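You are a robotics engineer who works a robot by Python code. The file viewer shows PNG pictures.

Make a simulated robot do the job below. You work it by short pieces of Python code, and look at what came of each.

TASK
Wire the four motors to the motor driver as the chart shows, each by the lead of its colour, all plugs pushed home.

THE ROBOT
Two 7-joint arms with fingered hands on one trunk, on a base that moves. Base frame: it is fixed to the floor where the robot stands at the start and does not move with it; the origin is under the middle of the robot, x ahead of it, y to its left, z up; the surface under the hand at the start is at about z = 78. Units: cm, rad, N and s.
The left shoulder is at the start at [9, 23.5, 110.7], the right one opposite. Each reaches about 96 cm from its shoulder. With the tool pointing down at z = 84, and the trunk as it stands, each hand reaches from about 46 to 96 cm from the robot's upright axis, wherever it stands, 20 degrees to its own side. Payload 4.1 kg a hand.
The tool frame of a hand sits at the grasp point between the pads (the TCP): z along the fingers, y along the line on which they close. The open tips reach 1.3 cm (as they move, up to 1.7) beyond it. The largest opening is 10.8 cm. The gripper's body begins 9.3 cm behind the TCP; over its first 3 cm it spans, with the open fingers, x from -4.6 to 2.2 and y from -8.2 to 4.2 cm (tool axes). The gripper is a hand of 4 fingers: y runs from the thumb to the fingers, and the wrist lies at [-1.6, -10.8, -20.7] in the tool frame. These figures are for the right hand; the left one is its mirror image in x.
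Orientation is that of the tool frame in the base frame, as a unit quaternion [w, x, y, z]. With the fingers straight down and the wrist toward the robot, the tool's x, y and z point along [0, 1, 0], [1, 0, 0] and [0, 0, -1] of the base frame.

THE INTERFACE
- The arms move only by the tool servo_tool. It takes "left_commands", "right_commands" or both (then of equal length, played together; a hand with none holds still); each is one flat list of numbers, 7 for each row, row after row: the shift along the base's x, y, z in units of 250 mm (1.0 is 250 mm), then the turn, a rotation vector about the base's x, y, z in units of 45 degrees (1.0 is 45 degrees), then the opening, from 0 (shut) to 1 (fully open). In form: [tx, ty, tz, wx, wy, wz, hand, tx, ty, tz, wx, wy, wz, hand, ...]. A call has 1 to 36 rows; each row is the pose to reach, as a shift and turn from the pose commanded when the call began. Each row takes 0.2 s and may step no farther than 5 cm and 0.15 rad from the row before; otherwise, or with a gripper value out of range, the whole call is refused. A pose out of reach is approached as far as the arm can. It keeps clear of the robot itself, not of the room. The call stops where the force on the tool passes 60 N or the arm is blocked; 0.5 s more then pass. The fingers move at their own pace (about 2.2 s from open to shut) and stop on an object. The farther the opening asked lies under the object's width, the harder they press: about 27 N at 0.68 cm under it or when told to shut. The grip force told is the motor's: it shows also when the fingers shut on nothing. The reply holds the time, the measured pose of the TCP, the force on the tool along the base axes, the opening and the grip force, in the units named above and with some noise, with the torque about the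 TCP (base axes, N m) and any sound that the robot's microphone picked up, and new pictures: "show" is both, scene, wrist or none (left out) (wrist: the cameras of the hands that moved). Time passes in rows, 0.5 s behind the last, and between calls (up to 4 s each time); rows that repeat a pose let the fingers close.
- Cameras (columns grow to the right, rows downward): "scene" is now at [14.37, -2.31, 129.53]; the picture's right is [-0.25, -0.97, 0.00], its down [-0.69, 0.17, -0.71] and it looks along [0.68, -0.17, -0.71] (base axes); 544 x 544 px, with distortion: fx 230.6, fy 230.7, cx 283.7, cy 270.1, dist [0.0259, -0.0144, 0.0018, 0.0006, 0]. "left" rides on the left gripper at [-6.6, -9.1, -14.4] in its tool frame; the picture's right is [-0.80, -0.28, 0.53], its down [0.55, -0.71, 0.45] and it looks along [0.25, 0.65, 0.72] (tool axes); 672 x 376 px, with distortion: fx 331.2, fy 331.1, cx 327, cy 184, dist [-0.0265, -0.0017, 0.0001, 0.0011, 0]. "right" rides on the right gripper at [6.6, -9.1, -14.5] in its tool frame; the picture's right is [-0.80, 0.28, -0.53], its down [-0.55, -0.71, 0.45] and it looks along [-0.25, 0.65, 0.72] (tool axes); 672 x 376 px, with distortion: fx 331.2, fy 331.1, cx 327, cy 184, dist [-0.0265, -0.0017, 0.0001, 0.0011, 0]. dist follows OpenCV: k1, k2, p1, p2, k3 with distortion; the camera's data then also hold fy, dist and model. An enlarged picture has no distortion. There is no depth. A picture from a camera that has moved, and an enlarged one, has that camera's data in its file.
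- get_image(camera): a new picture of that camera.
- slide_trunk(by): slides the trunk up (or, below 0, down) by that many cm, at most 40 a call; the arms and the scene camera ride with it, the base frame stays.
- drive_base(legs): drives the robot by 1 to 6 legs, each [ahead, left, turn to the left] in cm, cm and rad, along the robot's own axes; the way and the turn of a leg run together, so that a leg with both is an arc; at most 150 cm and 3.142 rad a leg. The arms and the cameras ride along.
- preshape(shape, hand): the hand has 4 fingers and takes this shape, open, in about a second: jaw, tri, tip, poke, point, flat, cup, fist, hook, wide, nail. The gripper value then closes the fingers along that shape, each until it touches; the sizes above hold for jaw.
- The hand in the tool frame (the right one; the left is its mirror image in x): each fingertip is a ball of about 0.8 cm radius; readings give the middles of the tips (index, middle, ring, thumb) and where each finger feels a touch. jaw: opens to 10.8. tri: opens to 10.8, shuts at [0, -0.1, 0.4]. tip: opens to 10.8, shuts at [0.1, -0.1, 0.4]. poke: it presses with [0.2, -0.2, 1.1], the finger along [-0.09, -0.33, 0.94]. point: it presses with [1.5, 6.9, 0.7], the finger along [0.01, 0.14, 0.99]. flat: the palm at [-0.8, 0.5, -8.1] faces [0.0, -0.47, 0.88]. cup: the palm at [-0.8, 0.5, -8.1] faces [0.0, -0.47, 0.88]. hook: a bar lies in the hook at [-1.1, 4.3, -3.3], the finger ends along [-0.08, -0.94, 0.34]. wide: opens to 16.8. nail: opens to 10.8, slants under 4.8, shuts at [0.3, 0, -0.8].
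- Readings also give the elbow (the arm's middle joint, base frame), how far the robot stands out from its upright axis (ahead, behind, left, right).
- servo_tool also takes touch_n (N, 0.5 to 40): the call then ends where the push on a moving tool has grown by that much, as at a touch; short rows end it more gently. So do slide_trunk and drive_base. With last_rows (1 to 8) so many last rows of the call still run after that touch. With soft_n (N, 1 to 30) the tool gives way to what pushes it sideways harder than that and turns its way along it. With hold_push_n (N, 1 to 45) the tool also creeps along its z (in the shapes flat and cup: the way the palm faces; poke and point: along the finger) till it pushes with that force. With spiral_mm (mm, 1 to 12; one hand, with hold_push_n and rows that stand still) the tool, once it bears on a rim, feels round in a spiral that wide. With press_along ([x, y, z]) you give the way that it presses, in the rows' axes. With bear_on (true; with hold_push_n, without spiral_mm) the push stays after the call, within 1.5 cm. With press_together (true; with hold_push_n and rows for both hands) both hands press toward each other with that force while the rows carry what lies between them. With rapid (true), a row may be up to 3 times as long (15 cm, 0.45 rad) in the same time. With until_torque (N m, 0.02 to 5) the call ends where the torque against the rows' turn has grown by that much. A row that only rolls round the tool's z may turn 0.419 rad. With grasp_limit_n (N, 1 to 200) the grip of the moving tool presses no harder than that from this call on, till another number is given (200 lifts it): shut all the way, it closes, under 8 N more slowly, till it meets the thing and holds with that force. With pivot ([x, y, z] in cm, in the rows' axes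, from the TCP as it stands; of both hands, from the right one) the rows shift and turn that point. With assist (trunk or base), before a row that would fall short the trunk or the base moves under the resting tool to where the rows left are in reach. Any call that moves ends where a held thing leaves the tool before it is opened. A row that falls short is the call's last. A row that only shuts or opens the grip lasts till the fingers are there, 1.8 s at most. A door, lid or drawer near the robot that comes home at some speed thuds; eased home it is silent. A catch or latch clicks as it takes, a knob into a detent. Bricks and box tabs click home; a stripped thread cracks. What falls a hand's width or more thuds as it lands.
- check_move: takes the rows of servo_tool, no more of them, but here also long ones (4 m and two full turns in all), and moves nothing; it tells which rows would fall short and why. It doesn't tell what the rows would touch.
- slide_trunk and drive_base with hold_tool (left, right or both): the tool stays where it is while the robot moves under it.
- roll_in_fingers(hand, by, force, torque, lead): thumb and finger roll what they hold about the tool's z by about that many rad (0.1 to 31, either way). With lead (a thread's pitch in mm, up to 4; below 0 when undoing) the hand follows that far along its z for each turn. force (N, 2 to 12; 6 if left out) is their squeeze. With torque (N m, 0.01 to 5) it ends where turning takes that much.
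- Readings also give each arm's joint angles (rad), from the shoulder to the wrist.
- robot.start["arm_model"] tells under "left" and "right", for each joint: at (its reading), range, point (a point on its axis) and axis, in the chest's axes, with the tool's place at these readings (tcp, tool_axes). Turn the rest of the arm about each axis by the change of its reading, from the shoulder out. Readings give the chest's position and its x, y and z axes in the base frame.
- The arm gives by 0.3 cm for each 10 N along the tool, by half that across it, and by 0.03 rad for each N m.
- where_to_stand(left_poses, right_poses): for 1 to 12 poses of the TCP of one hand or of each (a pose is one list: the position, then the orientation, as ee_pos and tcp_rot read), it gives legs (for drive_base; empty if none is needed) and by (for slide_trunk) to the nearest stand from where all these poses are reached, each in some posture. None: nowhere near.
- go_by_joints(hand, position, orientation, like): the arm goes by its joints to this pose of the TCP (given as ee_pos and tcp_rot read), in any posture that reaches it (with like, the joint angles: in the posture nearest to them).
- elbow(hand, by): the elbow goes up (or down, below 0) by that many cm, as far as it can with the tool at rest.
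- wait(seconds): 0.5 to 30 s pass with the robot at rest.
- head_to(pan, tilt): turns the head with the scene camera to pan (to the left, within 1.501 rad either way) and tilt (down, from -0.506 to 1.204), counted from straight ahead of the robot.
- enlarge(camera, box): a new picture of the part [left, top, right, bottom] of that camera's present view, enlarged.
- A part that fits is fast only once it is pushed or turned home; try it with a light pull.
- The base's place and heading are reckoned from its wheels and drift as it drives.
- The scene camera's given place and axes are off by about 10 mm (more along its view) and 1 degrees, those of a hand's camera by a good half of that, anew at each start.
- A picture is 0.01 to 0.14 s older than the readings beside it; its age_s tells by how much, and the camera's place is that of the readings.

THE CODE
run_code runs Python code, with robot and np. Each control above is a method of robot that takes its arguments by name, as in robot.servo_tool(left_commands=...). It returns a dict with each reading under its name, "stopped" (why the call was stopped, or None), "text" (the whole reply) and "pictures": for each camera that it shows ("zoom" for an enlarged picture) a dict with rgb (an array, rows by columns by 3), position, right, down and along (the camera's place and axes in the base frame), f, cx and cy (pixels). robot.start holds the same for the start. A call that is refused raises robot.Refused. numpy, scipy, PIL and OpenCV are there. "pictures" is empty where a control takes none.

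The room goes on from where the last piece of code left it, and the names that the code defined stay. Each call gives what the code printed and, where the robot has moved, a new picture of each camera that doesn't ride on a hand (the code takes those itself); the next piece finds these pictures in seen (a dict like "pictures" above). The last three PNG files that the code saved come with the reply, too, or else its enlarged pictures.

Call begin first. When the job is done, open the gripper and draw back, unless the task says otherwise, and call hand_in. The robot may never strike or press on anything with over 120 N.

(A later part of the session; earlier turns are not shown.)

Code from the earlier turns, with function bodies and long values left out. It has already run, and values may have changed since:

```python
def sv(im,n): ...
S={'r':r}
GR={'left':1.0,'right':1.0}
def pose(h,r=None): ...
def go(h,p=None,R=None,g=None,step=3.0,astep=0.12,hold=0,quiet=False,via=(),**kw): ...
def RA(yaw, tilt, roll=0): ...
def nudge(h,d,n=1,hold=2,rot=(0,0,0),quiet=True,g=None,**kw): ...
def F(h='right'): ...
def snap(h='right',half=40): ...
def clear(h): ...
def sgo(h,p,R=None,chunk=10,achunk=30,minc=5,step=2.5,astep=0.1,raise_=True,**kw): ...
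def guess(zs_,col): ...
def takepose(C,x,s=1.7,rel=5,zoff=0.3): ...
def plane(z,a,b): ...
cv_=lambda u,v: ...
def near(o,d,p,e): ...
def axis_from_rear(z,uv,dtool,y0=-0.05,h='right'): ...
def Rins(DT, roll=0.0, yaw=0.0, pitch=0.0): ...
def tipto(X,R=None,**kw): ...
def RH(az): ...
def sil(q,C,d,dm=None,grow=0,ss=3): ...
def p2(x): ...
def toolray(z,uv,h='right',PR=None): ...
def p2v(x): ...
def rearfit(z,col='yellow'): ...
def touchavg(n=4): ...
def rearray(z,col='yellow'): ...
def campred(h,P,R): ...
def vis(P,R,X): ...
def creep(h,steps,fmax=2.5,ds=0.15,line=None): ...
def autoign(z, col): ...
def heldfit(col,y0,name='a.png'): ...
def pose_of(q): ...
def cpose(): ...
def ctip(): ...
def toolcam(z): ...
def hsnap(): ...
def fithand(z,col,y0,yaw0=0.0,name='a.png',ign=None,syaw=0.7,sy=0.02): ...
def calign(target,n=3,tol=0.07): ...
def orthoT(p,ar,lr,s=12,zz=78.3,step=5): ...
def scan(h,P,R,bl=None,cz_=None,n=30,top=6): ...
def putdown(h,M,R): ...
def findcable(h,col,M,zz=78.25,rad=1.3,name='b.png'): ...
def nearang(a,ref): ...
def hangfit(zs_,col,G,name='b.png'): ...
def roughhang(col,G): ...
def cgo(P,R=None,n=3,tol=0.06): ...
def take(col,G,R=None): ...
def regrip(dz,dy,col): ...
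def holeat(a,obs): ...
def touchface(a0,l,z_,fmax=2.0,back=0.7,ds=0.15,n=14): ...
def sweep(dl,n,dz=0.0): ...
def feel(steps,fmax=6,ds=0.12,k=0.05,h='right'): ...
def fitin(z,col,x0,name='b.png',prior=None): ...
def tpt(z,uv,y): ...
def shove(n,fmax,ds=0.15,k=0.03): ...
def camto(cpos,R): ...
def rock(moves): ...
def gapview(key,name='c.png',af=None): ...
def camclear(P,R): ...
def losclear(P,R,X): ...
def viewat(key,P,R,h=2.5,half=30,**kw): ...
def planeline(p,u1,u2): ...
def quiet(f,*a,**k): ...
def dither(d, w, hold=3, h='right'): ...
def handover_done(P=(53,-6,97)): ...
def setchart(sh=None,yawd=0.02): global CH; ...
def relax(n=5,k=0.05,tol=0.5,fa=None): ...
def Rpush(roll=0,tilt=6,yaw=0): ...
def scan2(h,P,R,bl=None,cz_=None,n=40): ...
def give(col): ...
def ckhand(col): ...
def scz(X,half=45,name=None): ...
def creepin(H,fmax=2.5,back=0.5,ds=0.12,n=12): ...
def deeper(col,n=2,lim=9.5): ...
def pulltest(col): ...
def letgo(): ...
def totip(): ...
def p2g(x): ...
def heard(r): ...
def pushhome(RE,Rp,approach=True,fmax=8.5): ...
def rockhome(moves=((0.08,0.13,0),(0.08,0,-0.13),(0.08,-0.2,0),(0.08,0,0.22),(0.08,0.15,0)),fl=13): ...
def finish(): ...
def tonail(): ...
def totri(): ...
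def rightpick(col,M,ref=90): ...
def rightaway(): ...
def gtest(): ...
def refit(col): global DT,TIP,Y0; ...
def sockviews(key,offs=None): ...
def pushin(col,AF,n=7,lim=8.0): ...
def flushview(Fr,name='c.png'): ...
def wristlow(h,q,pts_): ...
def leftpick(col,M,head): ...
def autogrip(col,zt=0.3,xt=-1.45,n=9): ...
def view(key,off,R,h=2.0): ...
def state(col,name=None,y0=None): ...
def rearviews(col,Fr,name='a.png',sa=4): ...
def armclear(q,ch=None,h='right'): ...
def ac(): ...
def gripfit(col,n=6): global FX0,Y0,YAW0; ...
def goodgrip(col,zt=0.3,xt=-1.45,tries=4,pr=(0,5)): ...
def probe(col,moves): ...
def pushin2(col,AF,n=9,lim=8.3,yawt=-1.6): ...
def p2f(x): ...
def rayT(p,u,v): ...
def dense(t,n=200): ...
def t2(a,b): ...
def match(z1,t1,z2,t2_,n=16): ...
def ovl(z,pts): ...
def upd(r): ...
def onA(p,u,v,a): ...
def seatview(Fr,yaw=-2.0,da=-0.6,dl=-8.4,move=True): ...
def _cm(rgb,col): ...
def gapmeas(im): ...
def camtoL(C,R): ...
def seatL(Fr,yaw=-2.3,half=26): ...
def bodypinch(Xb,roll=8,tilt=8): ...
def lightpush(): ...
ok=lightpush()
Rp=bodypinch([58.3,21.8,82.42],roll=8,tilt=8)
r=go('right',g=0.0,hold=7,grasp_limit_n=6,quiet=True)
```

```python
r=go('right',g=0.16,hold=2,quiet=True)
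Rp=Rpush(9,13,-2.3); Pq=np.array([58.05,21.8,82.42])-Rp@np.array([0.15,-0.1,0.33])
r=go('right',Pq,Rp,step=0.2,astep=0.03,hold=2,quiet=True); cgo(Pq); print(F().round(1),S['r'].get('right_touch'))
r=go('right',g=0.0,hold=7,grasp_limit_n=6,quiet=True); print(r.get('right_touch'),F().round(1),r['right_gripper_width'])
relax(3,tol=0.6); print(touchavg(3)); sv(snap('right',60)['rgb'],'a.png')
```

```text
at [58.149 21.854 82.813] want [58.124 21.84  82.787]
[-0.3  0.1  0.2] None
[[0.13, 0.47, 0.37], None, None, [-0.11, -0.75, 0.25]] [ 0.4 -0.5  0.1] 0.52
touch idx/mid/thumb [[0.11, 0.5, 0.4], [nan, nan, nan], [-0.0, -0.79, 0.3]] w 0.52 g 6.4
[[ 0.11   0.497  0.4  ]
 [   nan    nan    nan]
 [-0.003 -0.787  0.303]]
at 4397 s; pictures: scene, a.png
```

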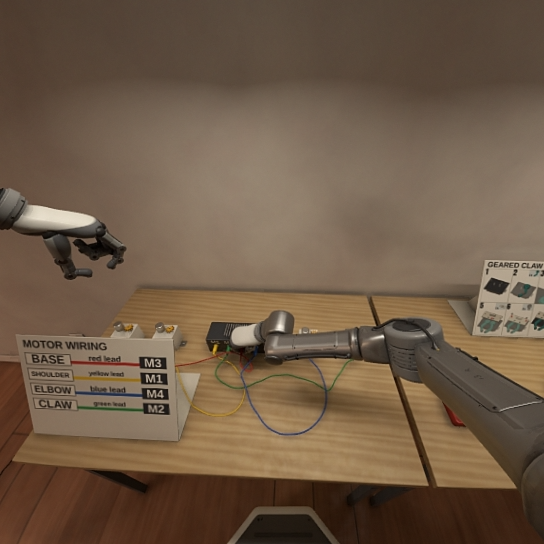

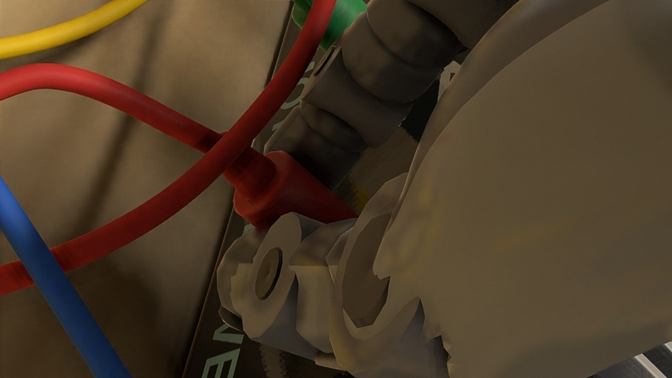

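```python
r=go('right',g=0.0,hold=3,grasp_limit_n=9,quiet=True); f=F(); print(f.round(1),r.get('right_touch'))
for i in range(9):
    lat=np.where(np.abs(f[1:])>0.6,np.clip(0.04*f[1:],-0.08,0.08),0)
    r=nudge('right',[0.08,lat[0],lat[1]],hold=3); f=F(); t=r.get('right_touch'); print(cpose()[0].round(2),f.round(1),t)
    if -f[0]>7 or not t or not t[0] or not t[3]: break
if t and t[0] and t[3]:
    for m in ([0.02,0.08,0],[0.02,0,0.08],[0.02,-0.16,0],[0.02,0,-0.14],[0,0.08,0.06]):
        r=nudge('right',m,hold=3); t=r.get('right_touch'); print(m,F().round(1),t)
        if not t or not t[0] or not t[3]: break
for i in range(6):
    if -F()[0]<3.2: break
    r=nudge('right',[-0.08,0,0],hold=3); print(' ease',F().round(1))
r=go('right',g=0.18,hold=3,quiet=True); print(F().round(1)); sv(snap('right',60)['rgb'],'b.png')
r=nudge('right',[0,-0.4,3.5],n=6,hold=0,touch_n=3)
r=nudge('right',[0,0,7],n=4,hold=0,touch_n=4)
im,c=seatview([59.85,21.6,82.45],yaw=-2.3); sv(im,'a.png')
```

```text
[ 0.6 -1.3 -0. ] [[0.07, 0.43, 0.38], None, None, [0.06, -0.82, 0.19]]
[58.31 21.88 82.77] [-0.5 -1.  -0.2] [[0.1, 0.48, 0.37], None, None, [0.05, -0.85, 0.22]]
[58.3  21.77 82.7 ] [-3.7  0.4  0.1] [[0.07, 0.51, 0.38], None, None, [0.09, -0.72, 0.24]]
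[58.31 21.77 82.74] [-4.7 -0.  -0. ] [[0.12, 0.48, 0.4], None, None, [0.06, -0.66, 0.21]]
[58.26 21.86 82.68] [-5.6 -0.7 -0. ] [[0.11, 0.49, 0.44], None, None, [0.01, -0.73, 0.19]]
[58.27 21.83 82.72] [-6.7 -0.1  0.3] [[0.03, 0.49, 0.49], None, None, [-0.02, -0.67, 0.18]]
[58.32 21.74 82.84] [-8.2 -0.7 -0. ] [[0.14, 0.53, 0.44], None, None, [-0.03, -0.71, 0.23]]
[0.02, 0.08, 0] [-7.6 -1.4  0.1] [[0.08, 0.49, 0.37], None, None, [0.0, -0.68, 0.24]]
[0.02, 0, 0.08] [-8.7 -1.6  0. ] [[0.1, 0.51, 0.38], None, None, [0.01, -0.67, 0.19]]
[0.02, -0.16, 0] [-9.  -0.2 -0.2] [[0.16, 0.46, 0.44], None, None, [0.02, -0.74, 0.19]]
[0.02, 0, -0.14] [-9.   0.   0.1] [[0.11, 0.6, 0.36], None, None, [0.03, -0.66, 0.22]]
[0, 0.08, 0.06] [-9.8 -0.9 -0.1] [[0.05, 0.55, 0.39], None, None, [-0.02, -0.68, 0.13]]
 ease [-7.7 -1.8 -0.2]
 ease [-7.1 -1.2 -0. ]
 ease [-5.4 -1.2 -0.5]
 ease [-2.9 -0.5 -0.2]
[-0.8  0.1 -0.6]
at 4423 s; pictures: scene, b.png, a.png
```

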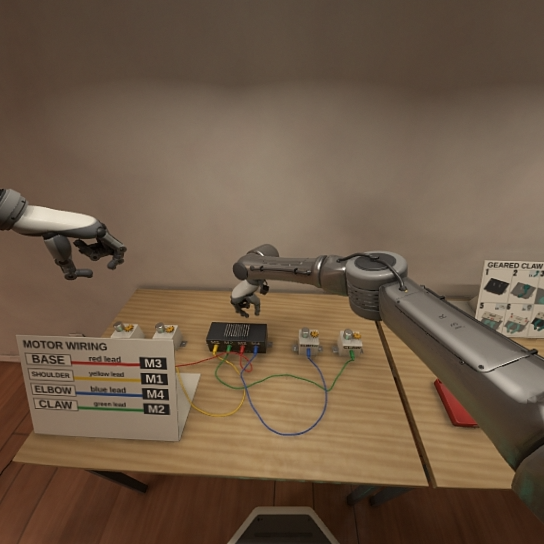

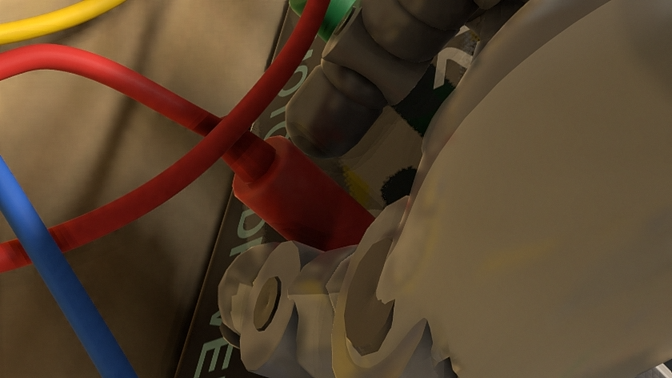

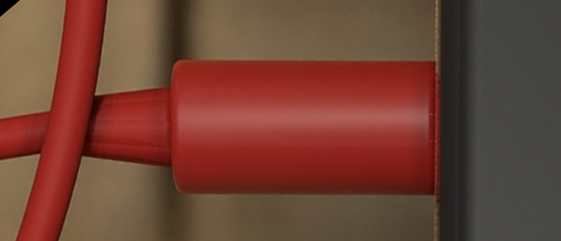

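```python
upd(robot.wait(seconds=20))
ims=[]
for k,(a,l) in dict(M2=(60.05,26.4),M3=(59.85,21.6),M4=(59.65,16.8)).items():
    im,c=seatview([a,l,82.45],yaw=-2.3)
    if k=='M2': ims.append(seatview([60.25,31.2,82.45],yaw=-2.3,move=False)[0])
    ims.append(im)
sv(np.vstack(ims),'a.png')
r=nudge('right',[0,0,6],n=3,hold=0)
r=sgo('right',[54,-5,108],RA(80,0,0),touch_n=5)
r=sgo('right',[46,-32,116],RA(70,0,0),touch_n=5)
upd(robot.preshape(shape='jaw',hand='right')); GR['right']=1.0
upd(robot.preshape(shape='jaw',hand='left')); GR['left']=1.0
r=go('right',g=1.0,hold=3,quiet=True,grasp_limit_n=200); r=go('left',g=1.0,hold=3,quiet=True)
print(pose('left')[0],pose('right')[0],r['left_gripper_width'],r['right_gripper_width'],clear('left'))
r=robot.enlarge(camera='scene',box=[10,290,190,450]); sv(r['pictures']['zoom']['rgb'],'b.png')
r=robot.enlarge(camera='scene',box=[190,290,380,450]); sv(r['pictures']['zoom']['rgb'],'c.png')
```

```text
right [ 53.96  -4.97 108.22] [80.   0.  -0.3] elb [ 35. -43. 140.] q [ 1.35  1.12 -1.52  2.12  1.6  -0.63 -0.21] {'upper': 70.2, 'fore': 50.4, 'cam': 51.4, 'hand': 39.1} []
right [ 46.06 -32.   115.75] [69.9 -0.1 -0.2] elb [ 13. -53. 148.] q [ 1.24  1.8  -1.36  2.14  2.23 -0.82 -0.88] {'upper': 76.3, 'fore': 78.0, 'cam': 78.8, 'hand': 67.0} []
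[ 49.89   44.015 126.19 ] [ 46.076 -31.957 115.74 ] 10.53 10.54 {'upper': 47.9, 'fore': 35.3, 'cam': 36.9, 'hand': 25.3}
at 4482 s; pictures: scene, a.png, b.png, c.png
```

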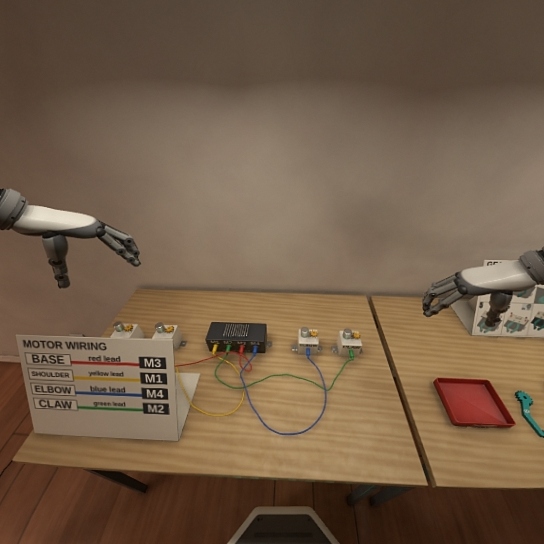

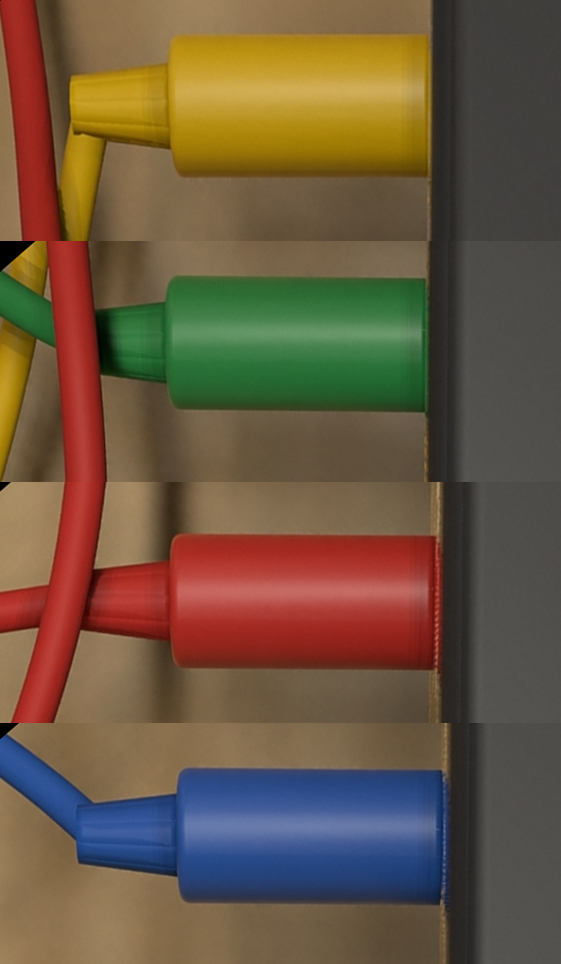

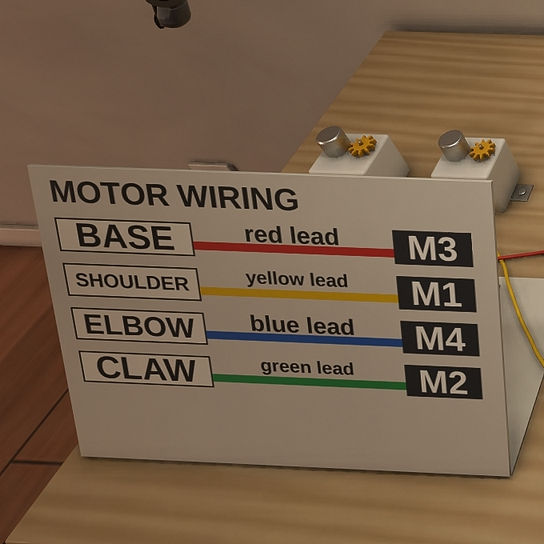

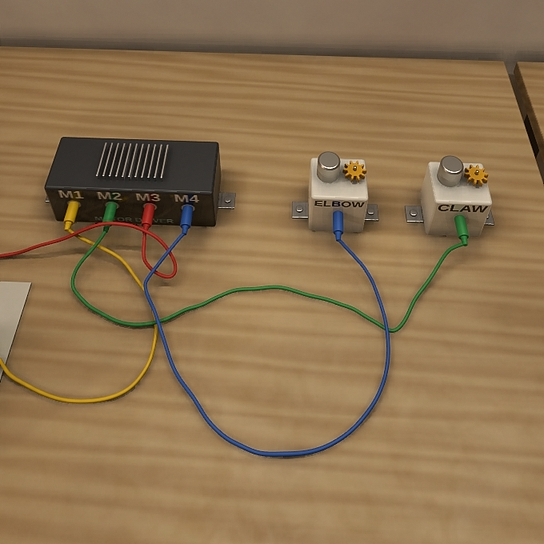

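Request:
hand_in()

```text
Handed in.
```

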